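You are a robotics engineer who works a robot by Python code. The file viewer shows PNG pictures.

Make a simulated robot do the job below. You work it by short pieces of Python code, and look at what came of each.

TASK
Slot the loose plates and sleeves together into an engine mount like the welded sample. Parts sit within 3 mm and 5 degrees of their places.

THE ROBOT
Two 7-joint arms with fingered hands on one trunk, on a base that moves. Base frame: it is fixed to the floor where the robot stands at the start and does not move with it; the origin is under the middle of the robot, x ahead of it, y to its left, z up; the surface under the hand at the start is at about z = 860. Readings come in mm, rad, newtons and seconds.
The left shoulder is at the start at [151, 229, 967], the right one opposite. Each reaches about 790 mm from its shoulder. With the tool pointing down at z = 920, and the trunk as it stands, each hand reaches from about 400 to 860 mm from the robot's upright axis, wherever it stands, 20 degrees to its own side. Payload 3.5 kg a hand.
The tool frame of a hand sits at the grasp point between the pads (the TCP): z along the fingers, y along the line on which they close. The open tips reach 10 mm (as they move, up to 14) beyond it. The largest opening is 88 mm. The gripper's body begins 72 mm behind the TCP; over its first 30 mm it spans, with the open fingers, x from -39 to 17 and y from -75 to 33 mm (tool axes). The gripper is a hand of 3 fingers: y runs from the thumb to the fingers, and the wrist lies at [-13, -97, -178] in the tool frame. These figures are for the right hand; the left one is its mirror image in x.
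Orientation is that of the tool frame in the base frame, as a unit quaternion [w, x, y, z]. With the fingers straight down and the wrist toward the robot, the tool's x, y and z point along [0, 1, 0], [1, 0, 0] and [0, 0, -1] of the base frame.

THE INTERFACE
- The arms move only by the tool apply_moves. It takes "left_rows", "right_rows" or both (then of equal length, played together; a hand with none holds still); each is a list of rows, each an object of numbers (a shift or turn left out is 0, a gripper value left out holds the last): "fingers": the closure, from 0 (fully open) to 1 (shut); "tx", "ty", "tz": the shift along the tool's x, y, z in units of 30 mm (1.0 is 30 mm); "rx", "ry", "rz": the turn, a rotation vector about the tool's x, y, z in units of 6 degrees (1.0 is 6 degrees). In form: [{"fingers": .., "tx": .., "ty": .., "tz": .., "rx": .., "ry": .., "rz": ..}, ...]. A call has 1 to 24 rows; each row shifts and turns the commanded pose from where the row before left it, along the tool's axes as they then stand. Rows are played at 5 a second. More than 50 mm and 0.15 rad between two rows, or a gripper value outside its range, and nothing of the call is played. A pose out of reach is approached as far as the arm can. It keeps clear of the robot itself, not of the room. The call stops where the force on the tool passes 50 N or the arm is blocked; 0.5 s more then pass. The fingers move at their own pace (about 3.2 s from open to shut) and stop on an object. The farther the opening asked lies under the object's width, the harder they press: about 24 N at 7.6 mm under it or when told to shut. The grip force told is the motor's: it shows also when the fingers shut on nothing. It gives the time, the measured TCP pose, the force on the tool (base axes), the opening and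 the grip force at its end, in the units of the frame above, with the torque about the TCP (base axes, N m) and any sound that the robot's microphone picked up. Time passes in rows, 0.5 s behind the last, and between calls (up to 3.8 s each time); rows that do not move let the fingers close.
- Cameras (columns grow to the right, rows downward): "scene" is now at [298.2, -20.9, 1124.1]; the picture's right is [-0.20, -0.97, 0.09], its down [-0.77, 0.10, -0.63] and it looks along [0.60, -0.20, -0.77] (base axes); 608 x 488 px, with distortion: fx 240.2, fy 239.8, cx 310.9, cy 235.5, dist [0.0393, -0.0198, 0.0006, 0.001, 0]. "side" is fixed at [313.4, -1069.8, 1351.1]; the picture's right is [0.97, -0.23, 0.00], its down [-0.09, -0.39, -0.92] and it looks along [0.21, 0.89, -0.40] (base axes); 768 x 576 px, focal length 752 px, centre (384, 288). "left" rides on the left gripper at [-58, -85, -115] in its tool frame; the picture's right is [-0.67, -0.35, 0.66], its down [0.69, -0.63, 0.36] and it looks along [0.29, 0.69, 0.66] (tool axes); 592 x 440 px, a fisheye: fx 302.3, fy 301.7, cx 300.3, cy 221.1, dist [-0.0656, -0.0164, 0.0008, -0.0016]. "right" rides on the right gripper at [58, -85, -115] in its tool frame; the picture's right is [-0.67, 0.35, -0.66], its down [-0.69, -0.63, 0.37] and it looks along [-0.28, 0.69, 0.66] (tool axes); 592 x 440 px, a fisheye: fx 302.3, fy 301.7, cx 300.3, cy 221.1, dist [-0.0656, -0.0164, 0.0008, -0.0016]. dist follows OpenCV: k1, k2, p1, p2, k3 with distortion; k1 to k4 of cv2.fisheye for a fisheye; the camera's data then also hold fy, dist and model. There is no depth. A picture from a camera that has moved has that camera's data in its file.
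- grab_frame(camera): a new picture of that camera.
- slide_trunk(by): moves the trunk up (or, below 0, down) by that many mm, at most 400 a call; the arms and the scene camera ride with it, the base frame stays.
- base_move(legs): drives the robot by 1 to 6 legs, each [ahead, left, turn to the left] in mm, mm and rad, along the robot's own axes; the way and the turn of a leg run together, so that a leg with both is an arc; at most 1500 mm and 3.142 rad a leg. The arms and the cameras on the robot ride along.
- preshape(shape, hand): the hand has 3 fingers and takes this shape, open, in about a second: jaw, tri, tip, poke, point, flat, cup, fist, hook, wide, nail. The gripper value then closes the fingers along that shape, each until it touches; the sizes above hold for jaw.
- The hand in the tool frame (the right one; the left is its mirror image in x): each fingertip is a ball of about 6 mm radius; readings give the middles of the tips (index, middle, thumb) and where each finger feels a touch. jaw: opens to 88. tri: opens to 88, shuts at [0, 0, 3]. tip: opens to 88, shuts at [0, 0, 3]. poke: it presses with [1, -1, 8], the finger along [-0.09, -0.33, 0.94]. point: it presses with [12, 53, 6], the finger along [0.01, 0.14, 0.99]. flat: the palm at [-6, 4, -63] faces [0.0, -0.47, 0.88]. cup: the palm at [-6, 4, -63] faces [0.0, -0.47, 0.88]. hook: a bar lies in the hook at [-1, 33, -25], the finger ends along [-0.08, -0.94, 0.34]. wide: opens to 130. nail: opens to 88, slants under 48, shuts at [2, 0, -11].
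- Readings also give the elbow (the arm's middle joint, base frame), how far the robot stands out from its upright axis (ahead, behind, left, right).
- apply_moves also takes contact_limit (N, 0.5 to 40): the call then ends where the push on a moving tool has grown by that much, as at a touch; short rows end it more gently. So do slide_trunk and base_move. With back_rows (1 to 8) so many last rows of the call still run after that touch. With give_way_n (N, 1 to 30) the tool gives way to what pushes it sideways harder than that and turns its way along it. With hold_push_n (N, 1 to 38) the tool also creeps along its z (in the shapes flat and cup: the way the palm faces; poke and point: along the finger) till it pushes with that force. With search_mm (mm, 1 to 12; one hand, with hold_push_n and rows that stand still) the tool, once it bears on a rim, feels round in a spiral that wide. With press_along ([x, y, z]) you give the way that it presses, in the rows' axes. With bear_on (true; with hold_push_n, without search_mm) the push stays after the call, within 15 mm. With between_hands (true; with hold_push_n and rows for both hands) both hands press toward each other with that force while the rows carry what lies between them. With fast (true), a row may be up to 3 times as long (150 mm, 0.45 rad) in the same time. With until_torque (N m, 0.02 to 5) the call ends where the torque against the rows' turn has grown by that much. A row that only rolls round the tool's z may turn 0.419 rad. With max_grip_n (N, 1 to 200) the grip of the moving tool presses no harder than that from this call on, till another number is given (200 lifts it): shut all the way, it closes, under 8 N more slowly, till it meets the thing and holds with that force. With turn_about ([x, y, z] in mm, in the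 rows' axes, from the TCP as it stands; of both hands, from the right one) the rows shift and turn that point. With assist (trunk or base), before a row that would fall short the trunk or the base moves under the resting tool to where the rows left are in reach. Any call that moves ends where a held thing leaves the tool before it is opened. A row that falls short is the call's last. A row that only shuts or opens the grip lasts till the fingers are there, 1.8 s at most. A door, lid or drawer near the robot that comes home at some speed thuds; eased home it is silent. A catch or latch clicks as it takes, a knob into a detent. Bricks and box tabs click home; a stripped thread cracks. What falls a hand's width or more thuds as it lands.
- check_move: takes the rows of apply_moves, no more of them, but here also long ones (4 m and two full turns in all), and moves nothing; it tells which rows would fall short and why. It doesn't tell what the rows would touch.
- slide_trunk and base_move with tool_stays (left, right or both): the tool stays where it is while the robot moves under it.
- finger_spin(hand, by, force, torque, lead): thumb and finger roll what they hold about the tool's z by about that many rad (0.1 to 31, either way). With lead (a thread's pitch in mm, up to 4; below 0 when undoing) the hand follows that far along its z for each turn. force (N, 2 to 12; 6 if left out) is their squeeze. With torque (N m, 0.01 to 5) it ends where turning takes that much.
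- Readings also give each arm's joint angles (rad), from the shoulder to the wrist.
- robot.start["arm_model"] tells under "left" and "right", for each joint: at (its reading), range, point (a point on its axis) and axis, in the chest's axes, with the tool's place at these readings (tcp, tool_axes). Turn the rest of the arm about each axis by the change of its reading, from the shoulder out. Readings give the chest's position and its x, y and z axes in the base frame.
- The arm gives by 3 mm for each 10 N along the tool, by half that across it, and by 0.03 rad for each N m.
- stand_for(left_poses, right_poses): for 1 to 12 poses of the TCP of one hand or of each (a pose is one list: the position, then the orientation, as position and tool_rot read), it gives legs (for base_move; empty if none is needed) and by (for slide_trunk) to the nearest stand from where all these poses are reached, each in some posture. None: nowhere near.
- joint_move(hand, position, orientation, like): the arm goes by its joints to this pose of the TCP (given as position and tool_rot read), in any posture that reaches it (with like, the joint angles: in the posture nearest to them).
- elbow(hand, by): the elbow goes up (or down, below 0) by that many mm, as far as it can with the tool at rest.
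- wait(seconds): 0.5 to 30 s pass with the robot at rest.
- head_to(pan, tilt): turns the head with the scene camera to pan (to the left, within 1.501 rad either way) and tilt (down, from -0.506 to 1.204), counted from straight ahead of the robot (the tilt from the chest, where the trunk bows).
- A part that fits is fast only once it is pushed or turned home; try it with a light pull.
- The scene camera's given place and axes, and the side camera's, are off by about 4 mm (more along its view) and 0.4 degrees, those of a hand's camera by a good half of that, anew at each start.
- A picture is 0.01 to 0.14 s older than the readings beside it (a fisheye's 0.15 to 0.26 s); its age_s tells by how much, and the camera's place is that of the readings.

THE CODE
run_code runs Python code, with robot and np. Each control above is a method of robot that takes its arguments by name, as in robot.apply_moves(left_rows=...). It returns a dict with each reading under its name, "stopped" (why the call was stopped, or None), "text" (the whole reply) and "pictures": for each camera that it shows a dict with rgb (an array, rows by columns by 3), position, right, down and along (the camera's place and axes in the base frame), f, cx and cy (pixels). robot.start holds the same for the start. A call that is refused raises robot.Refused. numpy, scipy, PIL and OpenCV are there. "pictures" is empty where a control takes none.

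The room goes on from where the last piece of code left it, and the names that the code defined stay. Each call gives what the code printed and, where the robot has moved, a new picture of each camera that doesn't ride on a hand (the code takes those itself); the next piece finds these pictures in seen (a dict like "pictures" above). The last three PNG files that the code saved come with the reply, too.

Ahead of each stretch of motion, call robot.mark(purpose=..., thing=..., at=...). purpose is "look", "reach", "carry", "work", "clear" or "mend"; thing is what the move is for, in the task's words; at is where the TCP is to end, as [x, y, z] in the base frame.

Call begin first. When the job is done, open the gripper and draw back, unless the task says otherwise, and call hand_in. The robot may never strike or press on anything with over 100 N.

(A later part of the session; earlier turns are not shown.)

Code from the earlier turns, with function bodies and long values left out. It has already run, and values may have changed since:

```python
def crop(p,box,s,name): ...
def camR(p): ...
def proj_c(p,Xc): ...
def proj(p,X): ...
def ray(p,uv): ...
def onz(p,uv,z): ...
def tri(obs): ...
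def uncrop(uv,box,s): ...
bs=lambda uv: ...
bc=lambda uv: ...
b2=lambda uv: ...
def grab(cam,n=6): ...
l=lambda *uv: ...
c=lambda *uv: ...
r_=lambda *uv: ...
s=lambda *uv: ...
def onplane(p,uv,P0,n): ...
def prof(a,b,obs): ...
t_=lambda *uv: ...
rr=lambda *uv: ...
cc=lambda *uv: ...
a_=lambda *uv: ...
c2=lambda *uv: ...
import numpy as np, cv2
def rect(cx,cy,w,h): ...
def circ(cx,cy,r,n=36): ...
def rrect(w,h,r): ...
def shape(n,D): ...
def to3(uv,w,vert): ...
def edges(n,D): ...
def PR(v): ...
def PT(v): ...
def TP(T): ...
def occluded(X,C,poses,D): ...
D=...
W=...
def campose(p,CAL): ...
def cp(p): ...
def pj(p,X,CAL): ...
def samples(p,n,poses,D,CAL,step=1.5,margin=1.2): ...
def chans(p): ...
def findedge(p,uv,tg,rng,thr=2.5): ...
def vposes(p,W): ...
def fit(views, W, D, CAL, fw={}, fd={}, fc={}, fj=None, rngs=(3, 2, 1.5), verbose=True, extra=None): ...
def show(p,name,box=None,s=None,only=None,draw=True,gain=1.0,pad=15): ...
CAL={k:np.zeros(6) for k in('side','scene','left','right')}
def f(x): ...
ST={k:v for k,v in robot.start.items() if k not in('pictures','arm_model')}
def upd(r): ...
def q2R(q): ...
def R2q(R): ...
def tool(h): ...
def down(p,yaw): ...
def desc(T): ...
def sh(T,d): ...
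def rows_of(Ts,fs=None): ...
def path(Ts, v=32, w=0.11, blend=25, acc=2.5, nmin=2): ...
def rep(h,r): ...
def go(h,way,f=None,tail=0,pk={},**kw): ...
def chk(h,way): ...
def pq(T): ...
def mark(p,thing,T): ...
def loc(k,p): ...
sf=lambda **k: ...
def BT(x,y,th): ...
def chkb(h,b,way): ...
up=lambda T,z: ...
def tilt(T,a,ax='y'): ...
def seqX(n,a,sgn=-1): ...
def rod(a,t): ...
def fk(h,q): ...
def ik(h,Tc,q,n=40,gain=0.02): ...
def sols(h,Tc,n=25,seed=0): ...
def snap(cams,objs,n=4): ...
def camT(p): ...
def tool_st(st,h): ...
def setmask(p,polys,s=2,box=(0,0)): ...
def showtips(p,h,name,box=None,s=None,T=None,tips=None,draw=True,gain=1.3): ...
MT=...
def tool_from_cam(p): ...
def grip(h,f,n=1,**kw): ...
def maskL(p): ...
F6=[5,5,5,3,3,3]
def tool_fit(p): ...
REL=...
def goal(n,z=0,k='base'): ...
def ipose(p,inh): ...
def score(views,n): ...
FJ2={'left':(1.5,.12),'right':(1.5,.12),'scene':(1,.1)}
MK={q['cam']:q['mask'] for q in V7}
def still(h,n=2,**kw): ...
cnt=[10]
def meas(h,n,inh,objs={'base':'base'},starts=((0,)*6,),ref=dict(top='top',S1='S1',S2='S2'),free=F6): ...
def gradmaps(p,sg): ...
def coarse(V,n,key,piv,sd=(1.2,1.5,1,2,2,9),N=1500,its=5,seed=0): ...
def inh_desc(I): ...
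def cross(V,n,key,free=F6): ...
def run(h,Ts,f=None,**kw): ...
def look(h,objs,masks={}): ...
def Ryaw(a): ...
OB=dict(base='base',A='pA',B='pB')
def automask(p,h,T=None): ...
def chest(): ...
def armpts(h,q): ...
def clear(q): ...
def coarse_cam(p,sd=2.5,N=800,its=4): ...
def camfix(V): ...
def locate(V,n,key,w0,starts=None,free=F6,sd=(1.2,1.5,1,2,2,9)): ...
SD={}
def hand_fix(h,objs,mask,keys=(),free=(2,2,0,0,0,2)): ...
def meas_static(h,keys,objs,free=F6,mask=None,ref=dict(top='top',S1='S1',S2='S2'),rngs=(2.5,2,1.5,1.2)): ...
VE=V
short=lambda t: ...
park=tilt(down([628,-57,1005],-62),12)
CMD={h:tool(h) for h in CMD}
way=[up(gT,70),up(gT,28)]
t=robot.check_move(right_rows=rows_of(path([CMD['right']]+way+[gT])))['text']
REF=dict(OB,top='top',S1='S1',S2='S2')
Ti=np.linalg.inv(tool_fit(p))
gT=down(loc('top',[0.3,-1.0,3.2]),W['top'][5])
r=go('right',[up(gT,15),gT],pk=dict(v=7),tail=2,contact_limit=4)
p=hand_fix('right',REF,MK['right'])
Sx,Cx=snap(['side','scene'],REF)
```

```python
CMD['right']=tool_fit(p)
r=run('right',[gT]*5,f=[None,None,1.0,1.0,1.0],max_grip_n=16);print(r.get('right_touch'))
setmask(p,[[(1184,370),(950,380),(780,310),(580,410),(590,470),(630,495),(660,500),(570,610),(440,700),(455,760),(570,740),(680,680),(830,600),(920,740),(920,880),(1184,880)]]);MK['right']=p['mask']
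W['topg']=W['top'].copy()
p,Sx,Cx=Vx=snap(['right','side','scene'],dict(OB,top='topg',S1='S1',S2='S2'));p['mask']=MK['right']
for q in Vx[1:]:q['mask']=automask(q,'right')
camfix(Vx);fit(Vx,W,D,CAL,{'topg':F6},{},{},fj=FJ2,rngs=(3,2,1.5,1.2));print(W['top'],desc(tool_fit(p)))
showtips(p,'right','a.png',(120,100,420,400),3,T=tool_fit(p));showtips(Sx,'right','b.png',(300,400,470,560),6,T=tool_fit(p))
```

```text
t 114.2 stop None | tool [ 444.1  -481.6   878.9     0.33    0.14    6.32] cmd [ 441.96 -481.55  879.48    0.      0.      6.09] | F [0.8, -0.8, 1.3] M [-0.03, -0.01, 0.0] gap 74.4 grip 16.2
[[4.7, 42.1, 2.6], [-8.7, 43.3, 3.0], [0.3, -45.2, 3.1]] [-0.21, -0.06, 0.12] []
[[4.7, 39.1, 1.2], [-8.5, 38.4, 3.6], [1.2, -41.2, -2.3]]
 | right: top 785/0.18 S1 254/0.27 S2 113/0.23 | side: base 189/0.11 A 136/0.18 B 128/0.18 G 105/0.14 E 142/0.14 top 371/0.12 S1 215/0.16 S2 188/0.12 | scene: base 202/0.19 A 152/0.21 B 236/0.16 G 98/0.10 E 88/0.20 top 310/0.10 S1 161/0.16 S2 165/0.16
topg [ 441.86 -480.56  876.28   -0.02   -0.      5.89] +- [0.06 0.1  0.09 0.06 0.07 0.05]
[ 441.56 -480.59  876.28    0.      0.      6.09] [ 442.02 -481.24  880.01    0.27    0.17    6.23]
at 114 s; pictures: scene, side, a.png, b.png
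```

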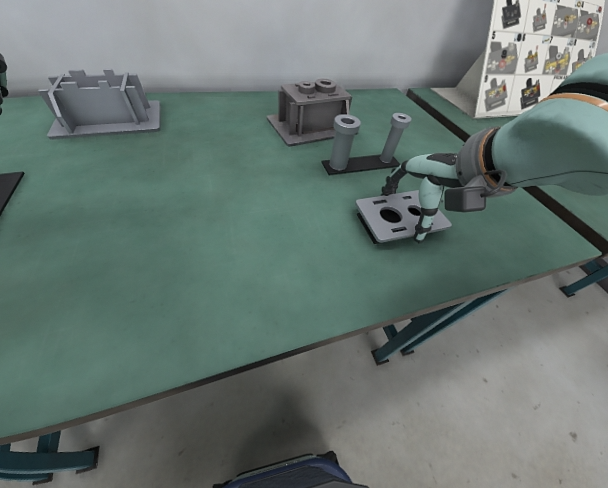

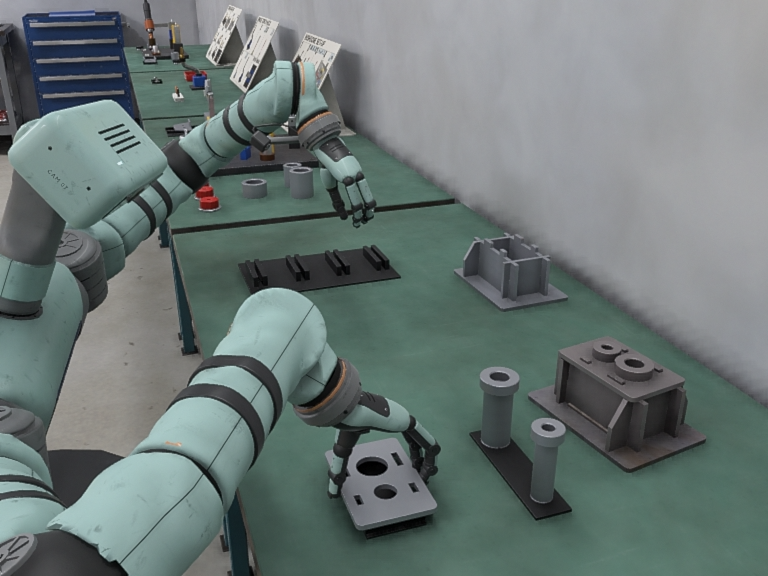

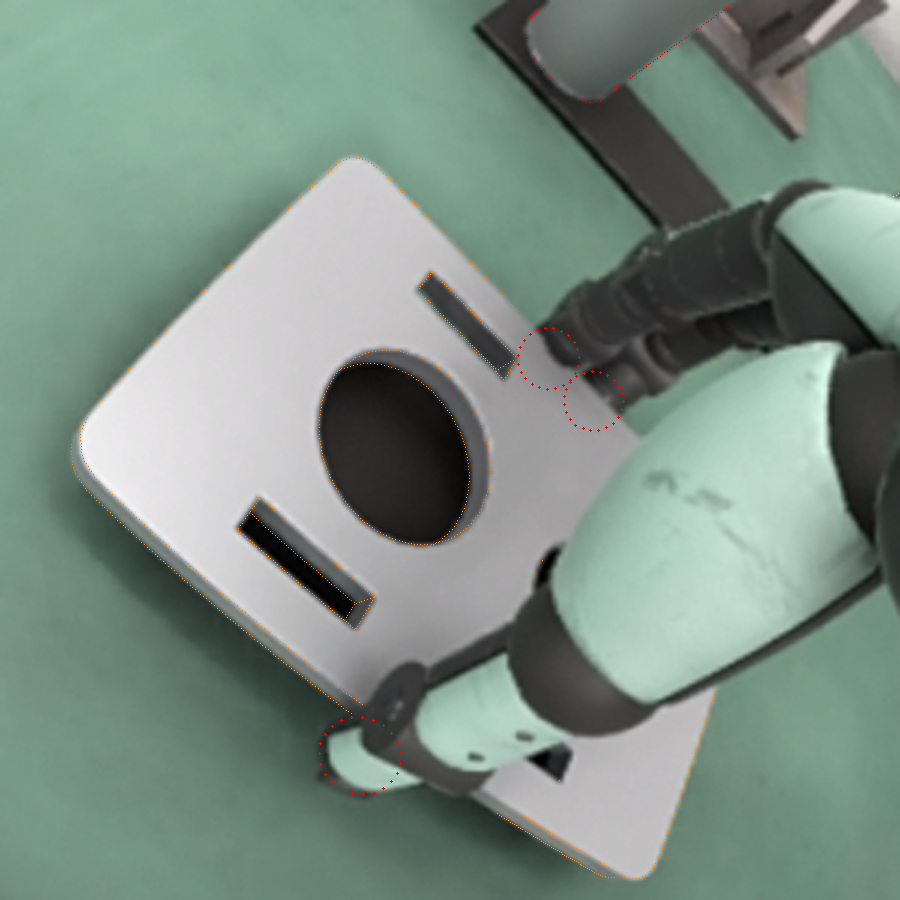

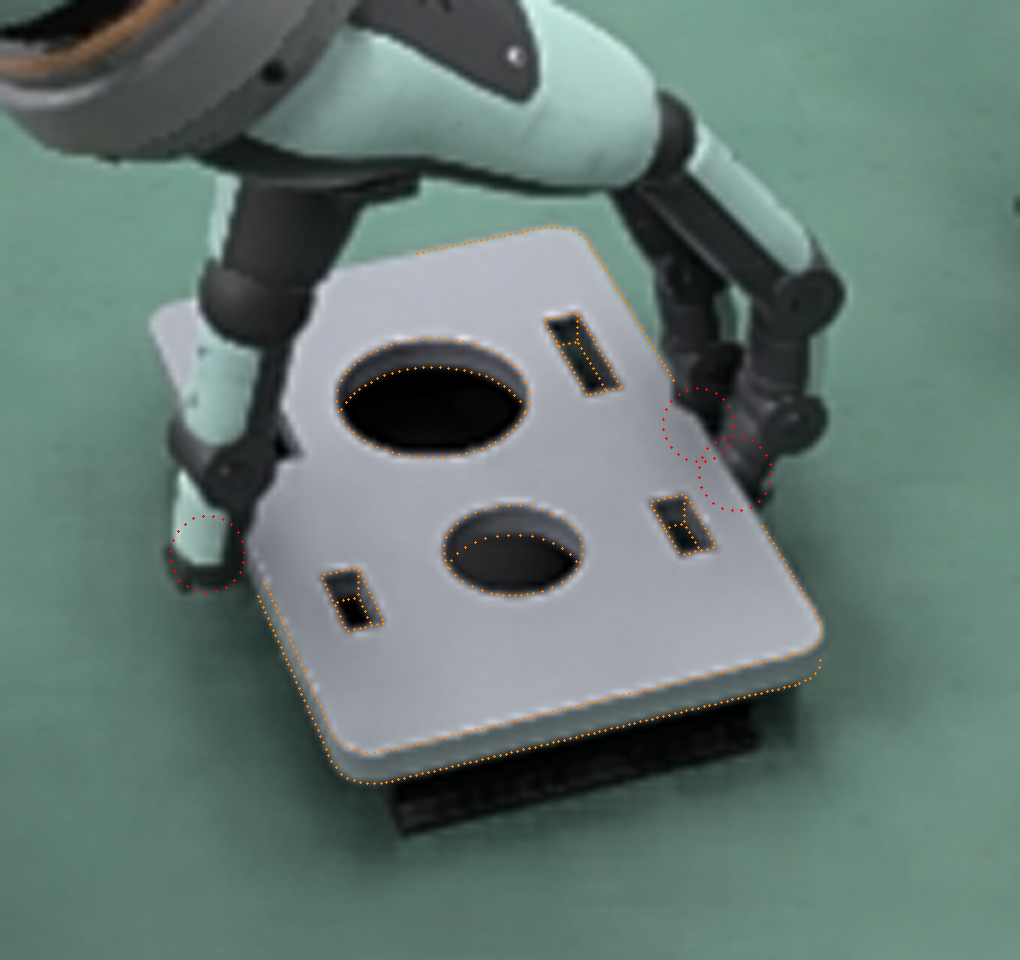

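```python
CMD['right']=tool_fit(p);INH=np.linalg.inv(CMD['right'])@PT(W['topg']);print(inh_desc(INH))
mark('carry','top plate',goal('top')@np.linalg.inv(INH))
r=go('right',[up(CMD['right'],12)],pk=dict(v=4),tail=2);print(r['right_fingertips'],r.get('right_touch'),r.get('right_mean force'))
SD['top']=(1,1,1,4,2,2)
def meas3(h,n,inh,objs,cams=('side','scene')):
    cnt[0]+=1;key=n+'_'+str(cnt[0]);V=snap([h]+list(cams),dict(objs,**{n:key}));V[0]['mask']=MK[h]
    for q in V[1:]:
        q['mask']=automask(q,h)
        if q['cam'] in('left','right'):q['mask']|=MK[q['cam']]
    I=locate(V,n,key,ipose(V[0],inh),free=F6 if n[0]!='S' else [5,5,5,3,3,0])
    print('INH',inh_desc(I),'| err',TP(np.linalg.inv(goal(n))@PT(W[key])));return V,I,key
V,INH,key=meas3('right','top',INH,dict(OB,S1='S1',S2='S2'))
show(V[0],'a.png',(120,100,420,400),3);show(V[1],'b.png',(300,400,470,560),6)
```

```text
[-0.08  0.68 -3.74 -0.3  -0.18 -0.34]
t 115.9 stop None | tool [ 444.5  -481.8   891.9     0.32   -0.02    6.32] cmd [ 442.02 -481.24  892.01    0.27    0.17    6.23] | F [0.7, -0.8, -3.1] M [-0.01, -0.01, -0.03] gap 73.6 grip 16.2
[[4.7, 42.1, 2.6], [-8.7, 43.3, 3.0], [-1.5, -44.6, 1.5]] [[5.5, 38.3, 0.4], [-9.4, 39.6, 3.4], [-0.7, -40.5, -2.3]] [0.54, 0.16, -3.52]
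top_36 [ 442.42 -480.98  888.3     1.5     0.37    6.52] score [0.78 0.84 0.85] ref [0.0, 0.0, 0.0, 0.0, 0.0, 0.7, 0.66] tool fit [ 442.67 -481.42  892.1     0.33    0.06    6.3 ]
INH [-0.2   0.44 -3.8   1.17  0.32  0.22] | err [-385.13 -412.98  -37.7     1.5     0.37   -1.75]
at 116 s; pictures: scene, side, a.png, b.png
```

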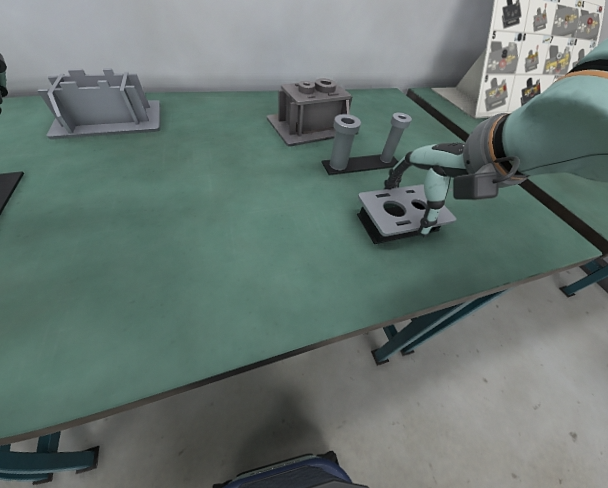

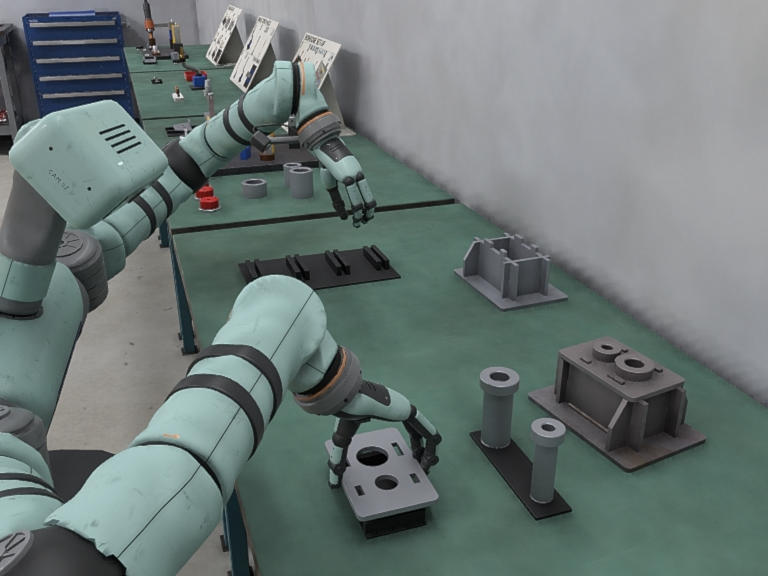

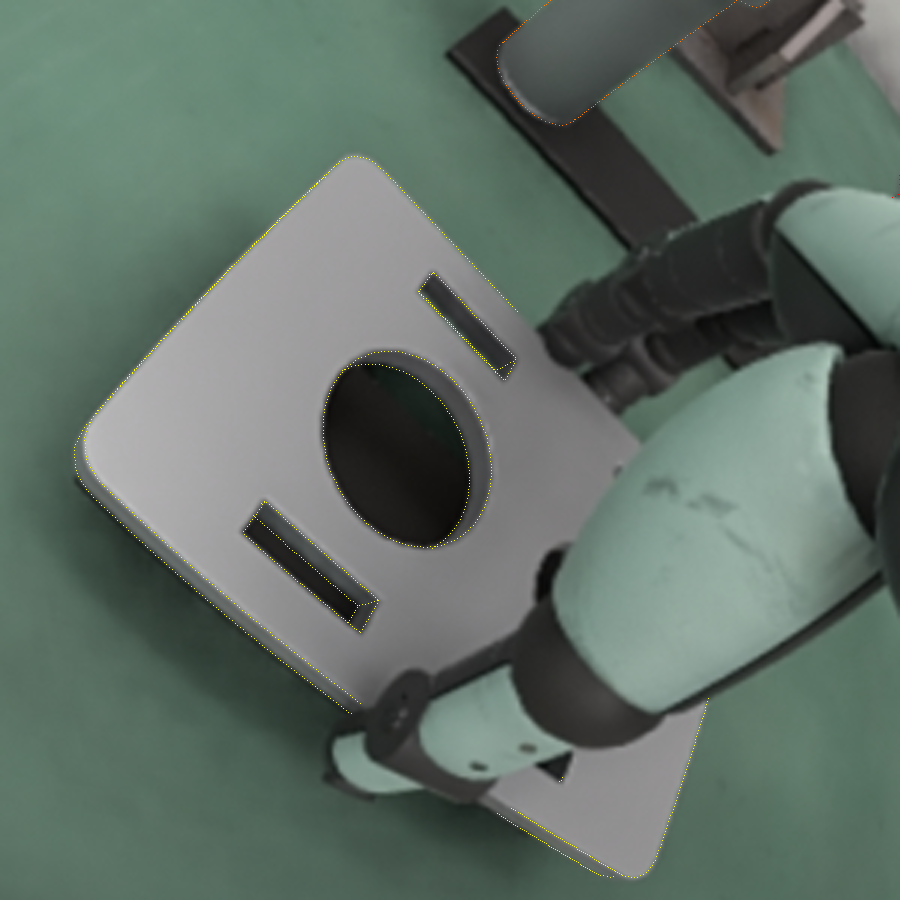

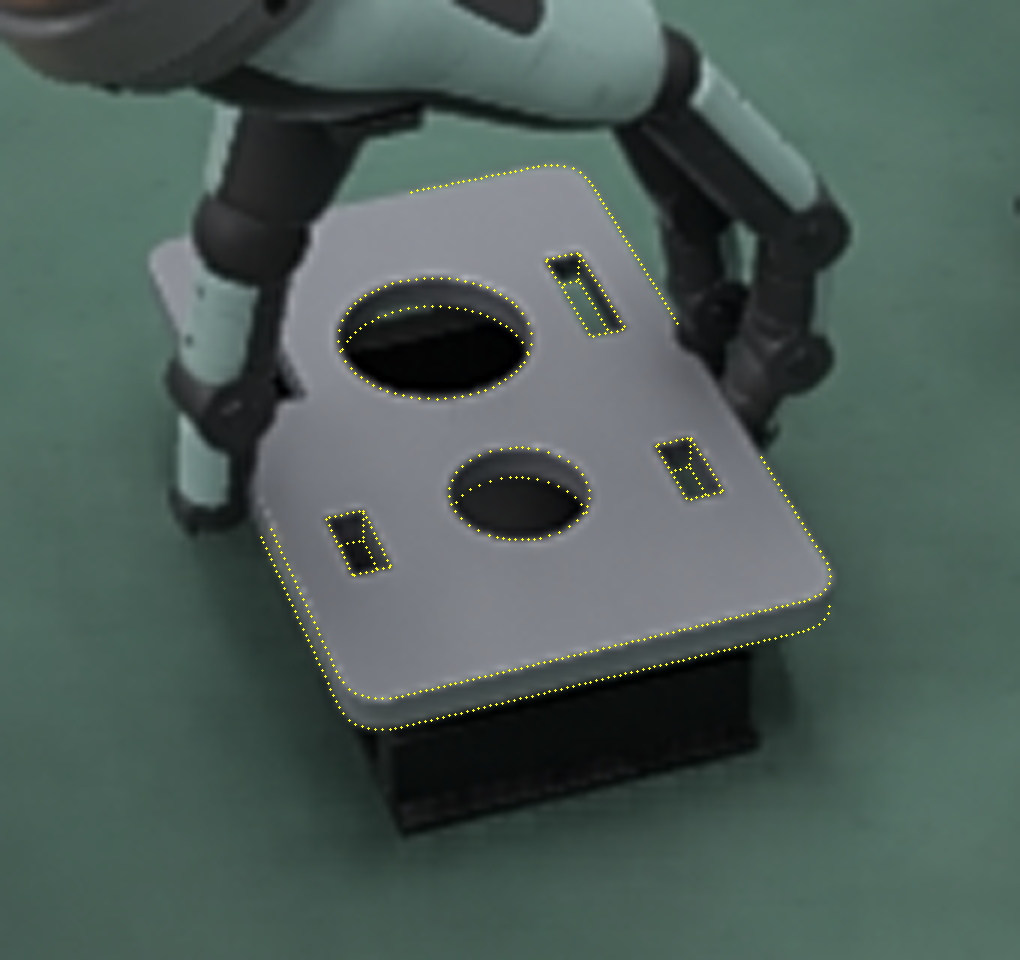

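```python
CMD['right']=tool_fit(V[0])
r=go('right',[up(CMD['right'],25),sh(CMD['right'],[10,70,80])],pk=dict(v=18,acc=3));print(r['right_fingertips'],r.get('right_touch'))
assert r['stopped'] is None and r['right_grip_force']>12 and r['right_finger_gap']>70
x,y,th=ST['robot x, y, heading']
r=upd(robot.base_move(legs=[[53-x,0-y,0]]));CMD={h:tool(h) for h in CMD};rep('right',r);print(r['robot x, y, heading'],r['right_fingertips'],r.get('right_touch'),r['left_position'])
V,INH,key=meas3('right','top',INH,dict(OB,S1='S1',S2='S2'),cams=('side','scene','left'))
show(V[0],'a.png',(0,0,592,440),2);show(V[3],'b.png',(0,0,592,440),2)
```

```text
t 118.0 stop None | tool [ 456.   -411.7   972.1     0.25    0.07    6.32] cmd [ 452.67 -411.42  972.1     0.33    0.06    6.3 ] | F [-0.4, -0.5, -4.0] M [0.0, 0.01, -0.01] gap 73.6 grip 16.4
[[4.9, 41.4, 2.1], [-8.8, 42.9, 3.2], [-1.4, -46.0, 2.4]] [[5.3, 38.1, 1.8], [-8.5, 38.4, 3.2], [0.2, -41.6, -1.6]]
t 120.6 stop None | tool [ 572.5  -160.1   971.9     0.32   -0.02    6.32] cmd [ 572.5  -160.1   971.9     0.32   -0.02    6.32] | F [0.1, 0.6, -4.5] M [0.03, 0.01, 0.0] gap 73.8 grip 15.8
[48.5, -0.3, 0.002] [[4.9, 41.4, 2.1], [-8.8, 42.9, 3.2], [-0.1, -45.4, 2.9]] [[4.9, 38.9, 2.2], [-10.3, 38.3, 3.7], [-0.4, -42.3, -1.4]] [622.7, 221.2, 1002.1]
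top_37 [ 571.69 -158.58  967.84    1.61    0.13    6.05] score [0.61 0.84 0.79 0.59] ref [0.87, 0.74, 0.76, 0.81, 0.78, 0.82, 0.87] tool fit [ 572.83 -159.91  971.76    0.32    0.07    6.47]
INH [-0.98  1.42 -3.94  1.29  0.07 -0.42] | err [-210.83 -112.52   41.84    1.61    0.13   -2.22]
at 121 s; pictures: scene, side, a.png, b.png
```

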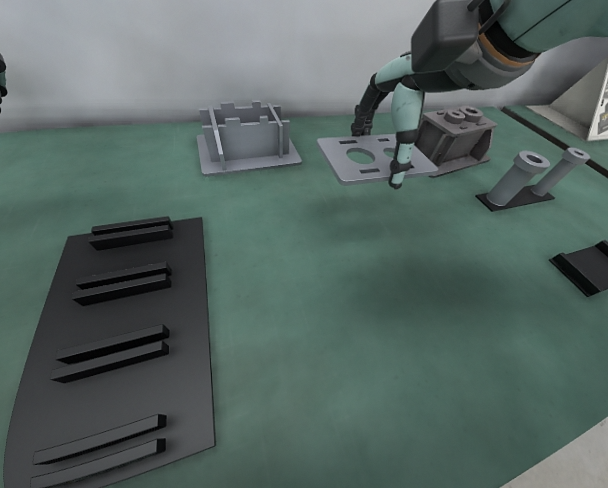

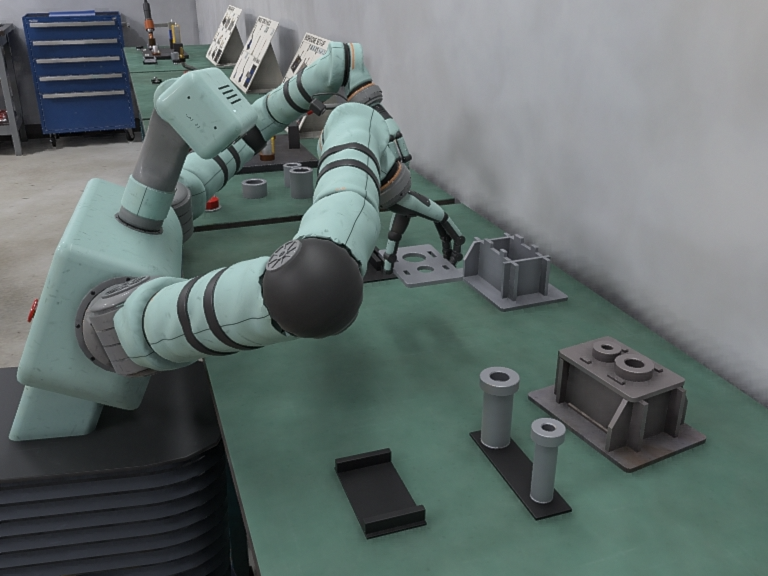

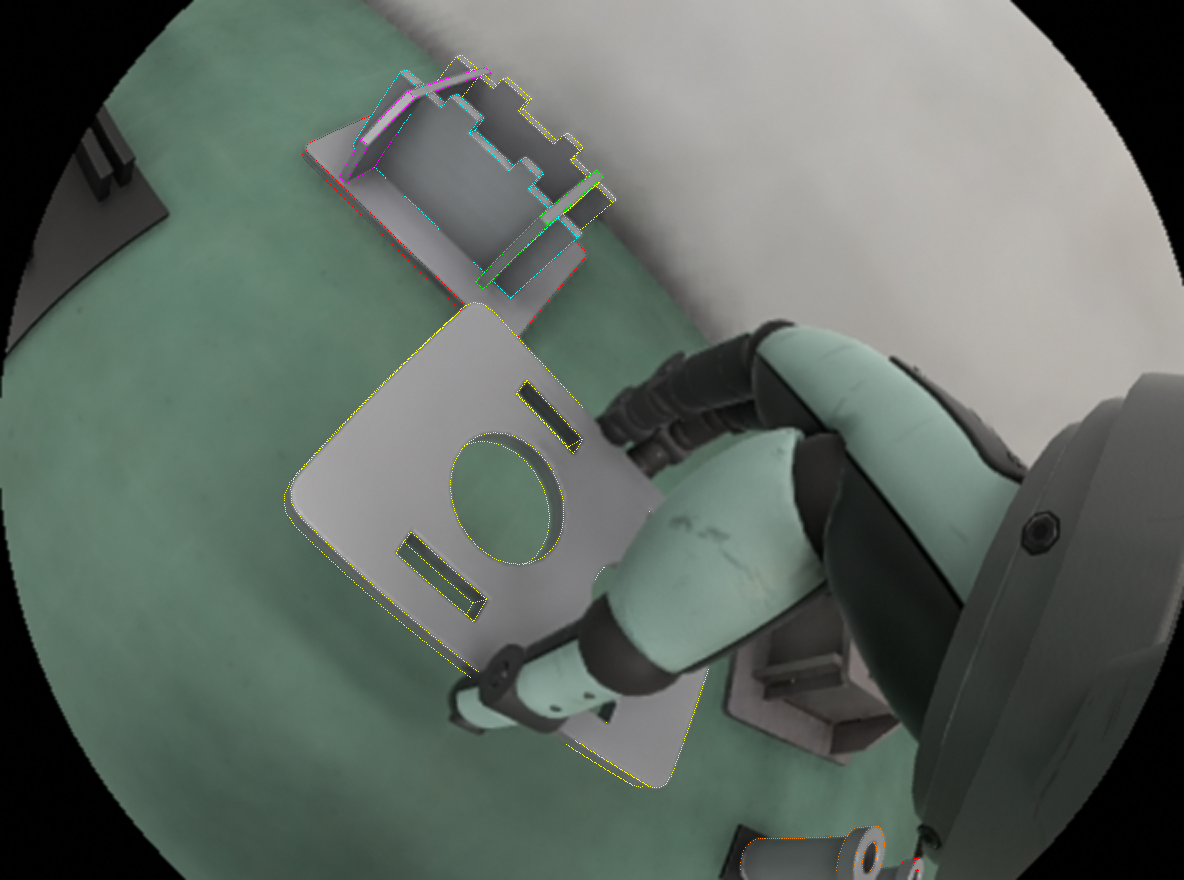

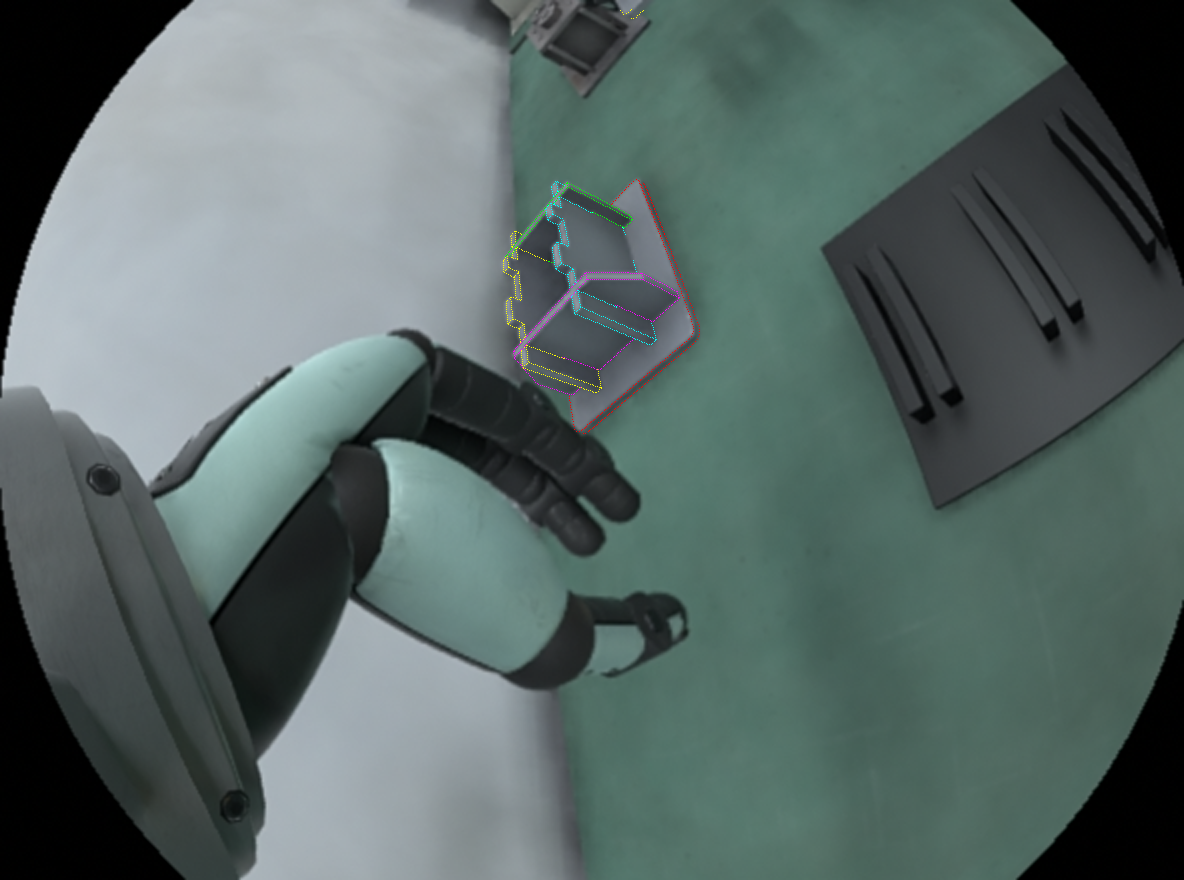

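```python
setmask(V[3],[[(0,370),(400,315),(540,370),(650,490),(610,560),(580,585),(690,585),(700,640),(620,690),(520,700),(400,640),(270,700),(270,880),(0,880)]]);MK['left']=V[3]['mask']
fit(V+VE,W,D,CAL,{key:F6,'pA':F6,'pB':F6,'pG':F6,'pE':F6,'base':[2,2,0,0,0,2]},{},{},fj=FJ2,rngs=(1.5,1.2))
INH=np.linalg.inv(tool_fit(V[0]))@PT(W[key]);Bi=np.linalg.inv(PT(W['base']))
tabs=np.array([(Bi@np.r_[loc(k,[0,y,68.5]),1])[:3] for k in('pA','pB') for y in(D['ts1'],D['ts2'])]);nom=np.array([[s*D['sx'],y] for s in(1,-1) for y in(D['ts1'],D['ts2'])]);print(tabs,tabs[:,:2]-nom)
d=tabs[:,:2]-nom;c0=nom-nom.mean(0);an=np.degrees((c0[:,0]*d[:,1]-c0[:,1]*d[:,0]).sum()/(c0**2).sum());REL['top']=[*d.mean(0),60,0,0,an];print(REL['top'])
CMD['right']=tool_fit(V[0]);tT=goal('top',18)@np.linalg.inv(INH)
way=[sh(tT,[-8,-6,24]),tT]
t=robot.check_move(right_rows=rows_of([CMD['right']]+way+[up(tT,-18)]))['text'];print(t);assert t.startswith('every')
r=go('right',way,pk=dict(v=20,acc=3.5,blend=14),tail=3);print(r['right_joint angles'],r['right_elbow'],r['right_fingertips'])
CAMS=('side','scene','left');OS=dict(OB,S1='S1',S2='S2')
V,INH,key=meas3('right','top',INH,OS,cams=CAMS);cross(V,'top',key)
on=['base','A','B','G','E','top'];show(V[0],'a.png',only=on);show(V[1],'b.png',only=on);show(V[3],'c.png',only=on)
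```

```text
| right: base 213/0.15 A 187/0.22 B 320/0.25 G 149/0.11 E 146/0.15 S1 111/0.19 S2 30/0.12 top 849/0.30 | side: base 165/0.10 A 134/0.16 B 142/0.19 G 104/0.18 E 140/0.17 S1 215/0.15 S2 192/0.13 top 264/0.16 | scene: base 173/0.17 A 147/0.18 B 213/0.15 G 126/0.14 E 85/0.14 S1 180/0.14 S2 180/0.15 top 333/0.17 | left: base 203/0.12 A 152/0.21 B 179/0.19 G 178/0.18 E 101/0.19 top 8/0.39 | left: base 233/0.46 A 178/0.29 B 592/0.17 G 249/0.11 E 241/0.17 | side: base 183/0.10 A 57/0.14 B 144/0.19 G 104/0.17 E 97/0.17 top 504/0.09 S1 211/0.14 S2 194/0.14 | scene: base 216/0.16 A 116/0.23 B 203/0.19 G 47/0.14 E 111/0.13 top 541/0.14 S1 178/0.14 S2 168/0.14 | right: base 126/0.13 A 30/0.20 B 80/0.21 G 67/0.18 E 53/0.10 top 523/0.07 S1 151/0.21 S2 150/0.21
top_37 [ 571.64 -158.56  967.85    1.6     0.08    6.06] +- [0.09 0.14 0.07 0.05 0.06 0.05]
pA [791.65 -12.6  866.63   0.17  -0.54   8.21] +- [0.16 0.18 0.11 0.13 0.18 0.12]
pB [736.13 -20.56 866.5   -0.    -0.12   8.14] +- [0.09 0.11 0.07 0.07 0.08 0.06]
pG [756.41  32.61 866.21   0.07   0.28 -81.92] +- [0.12 0.11 0.1  0.09 0.07 0.07]
pE [770.48 -65.94 866.14   0.18  -0.13 -81.73] +- [0.1  0.13 0.09 0.1  0.11 0.1 ]
base [764.16 -16.83 866.     0.     0.     8.29] +- [0.08 0.09 0.06]
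[[ 27.2   23.02  69.2 ]
 [ 27.13 -24.92  69.05]
 [-28.35  23.35  69.  ]
 [-28.48 -24.59  69.  ]] [[-0.75  0.02]
 [-0.82  0.02]
 [-0.41  0.36]
 [-0.53  0.36]]
[np.float64(-0.6272972048137149), np.float64(0.1899812812166939), 60, 0, 0, np.float64(-0.24696746744028805)]
every row is in reach
right fingertips at the last pose, as now bent (base frame): [[806.0, -8.0, 927.0], [809.0, -21.0, 928.0], [721.0, -25.0, 928.0]]
t 125.2 stop None | tool [765.1  -19.8  948.6   -1.42  -0.47   8.28] cmd [764.64 -17.9  948.01  -1.27  -0.02   8.47] | F [-0.3, 0.5, -3.4] M [-0.01, -0.03, -0.01] gap 73.7 grip 16.3
[2.297, 0.702, -1.346, 1.171, -2.253, 1.616, -2.763] [491.6, -263.0, 1067.1] [[4.9, 41.4, 2.1], [-8.8, 42.9, 3.2], [-0.1, -45.4, 2.9]]
top_38 [763.04 -18.21 944.7    0.08  -0.11   8.6 ] score [0.69 0.76 0.67 0.77] ref [0.61, 0.66, 0.79, 0.66, 0.82, 0.0, 0.0] tool fit [764.26 -18.73 948.68  -1.41  -0.3    8.33]
INH [-1.15  0.79 -3.96  1.5   0.19  0.28] | err [-0.68 -1.39 18.7   0.08 -0.11  0.56]
[0] [-0.63 -1.46 18.63  0.21 -0.03  0.58]
[1, 2, 3] [-0.89 -1.26 18.77  0.04 -0.09  0.63]
at 125 s; pictures: scene, side, a.png, b.png, c.png
```

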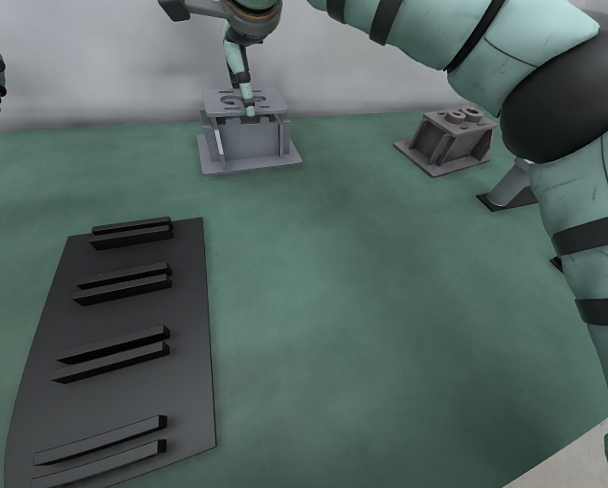

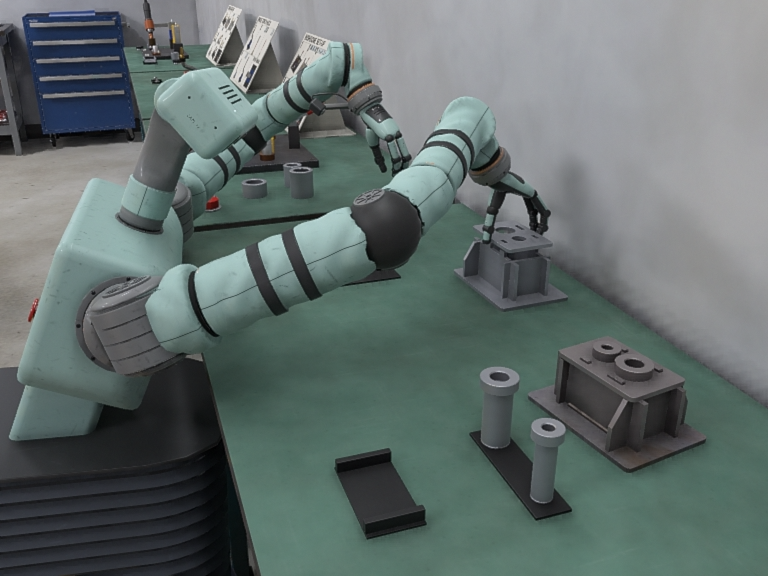

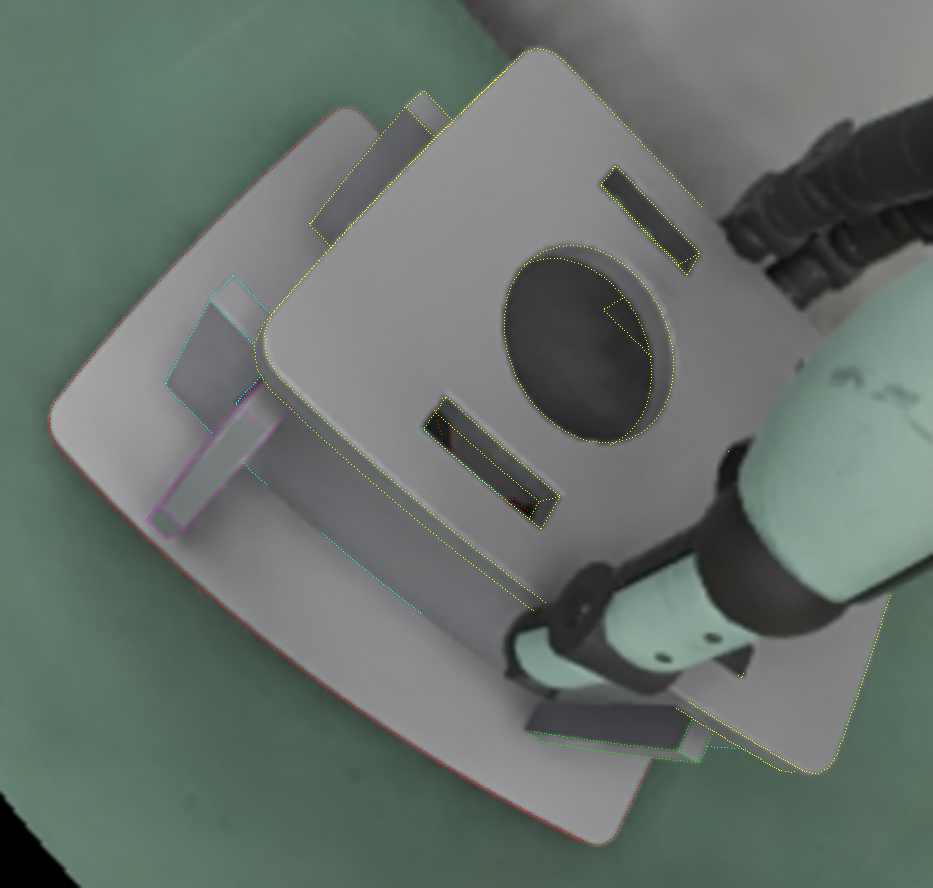

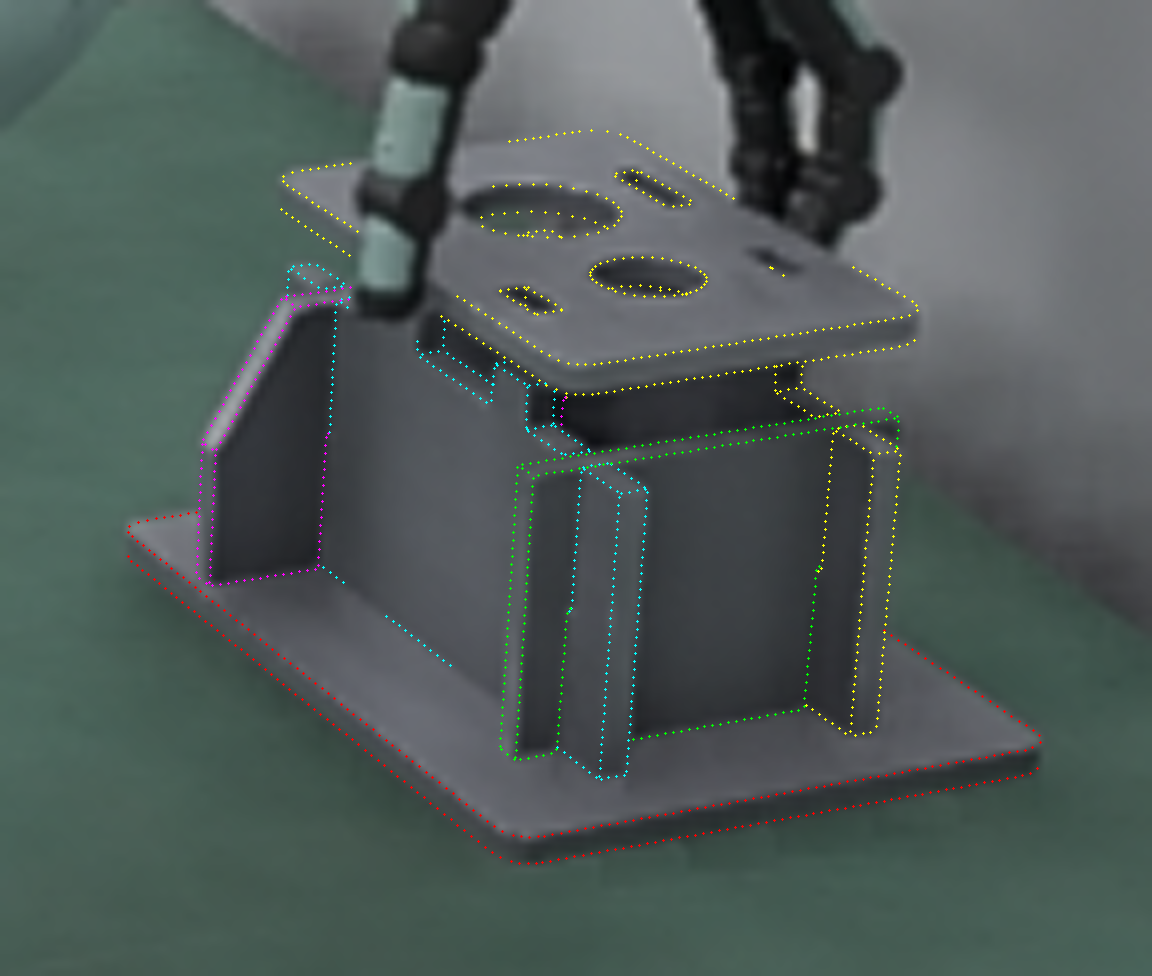

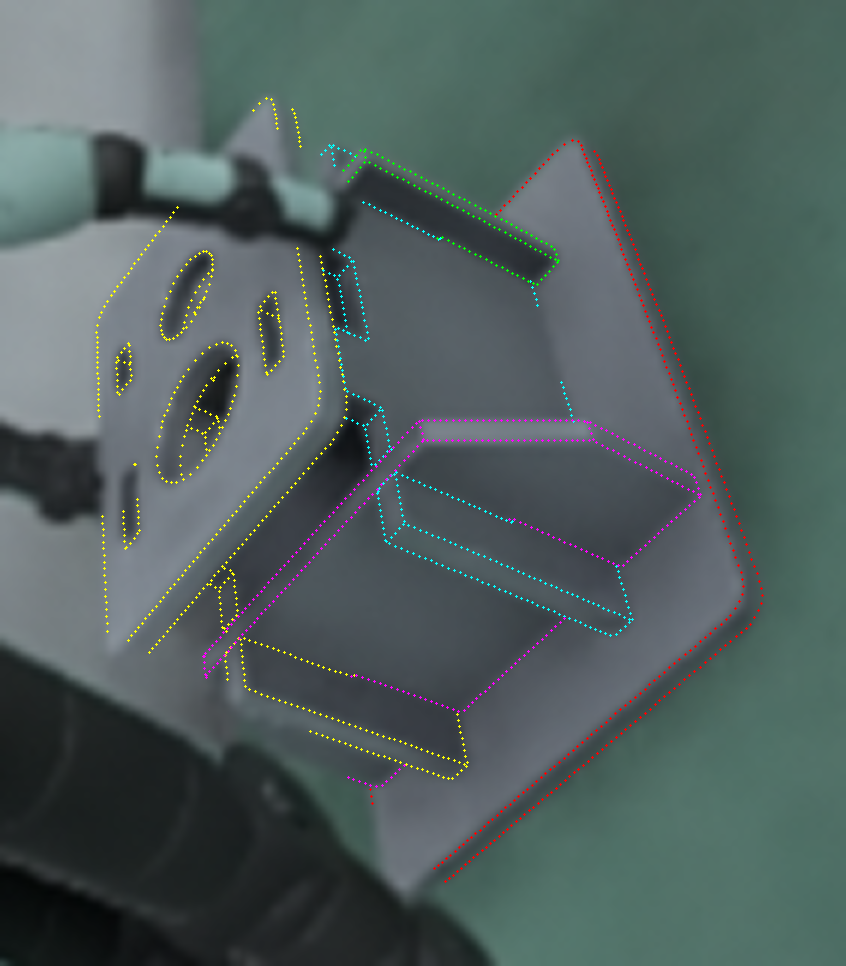

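```python
OS=dict(OB,rack='rack');REL['top'][0]=-.5;REL['top'][5]=-.15
CMD['right']=tool_fit(V[0]);Ii=np.linalg.inv(INH)
r=run('right',[goal('top',z)@Ii for z in(17,14.5,12.3,11.2,11.2,11.2)],contact_limit=4)
V,INH,key=meas3('right','top',INH,OS,cams=CAMS);cross(V,'top',key)
show(V[0],'a.png',only=on);show(V[1],'b.png',only=on)
```

```text
t 126.5 stop None | tool [765.9  -16.6  940.1   -1.57  -0.46   7.71] cmd [764.86 -17.24 941.18  -1.5   -0.2    7.86] | F [1.1, 0.4, -3.3] M [0.01, -0.05, -0.03] gap 73.7 grip 16.6
[[4.9, 41.4, 2.1], [-8.8, 42.9, 3.2], [-0.1, -45.4, 2.9]] [-0.18, -0.48, -3.38] []
top_39 [763.26 -16.44 937.34  -0.12  -0.11   8.04] score [0.7  0.72 0.71 0.73] ref [0.61, 0.79, 0.77, 0.64, 0.82, 0.0] tool fit [764.38 -16.97 941.43  -1.44  -0.15   7.79]
INH [-1.05  0.78 -4.06  1.32  0.03  0.25] | err [-0.34  0.33 11.35 -0.12 -0.11 -0.1 ]
[0] [-0.38  0.23 11.39  0.1  -0.01 -0.03]
[1, 2, 3] [-0.59  0.79 11.38 -0.1  -0.04 -0.24]
at 127 s; pictures: scene, side, a.png, b.png
```

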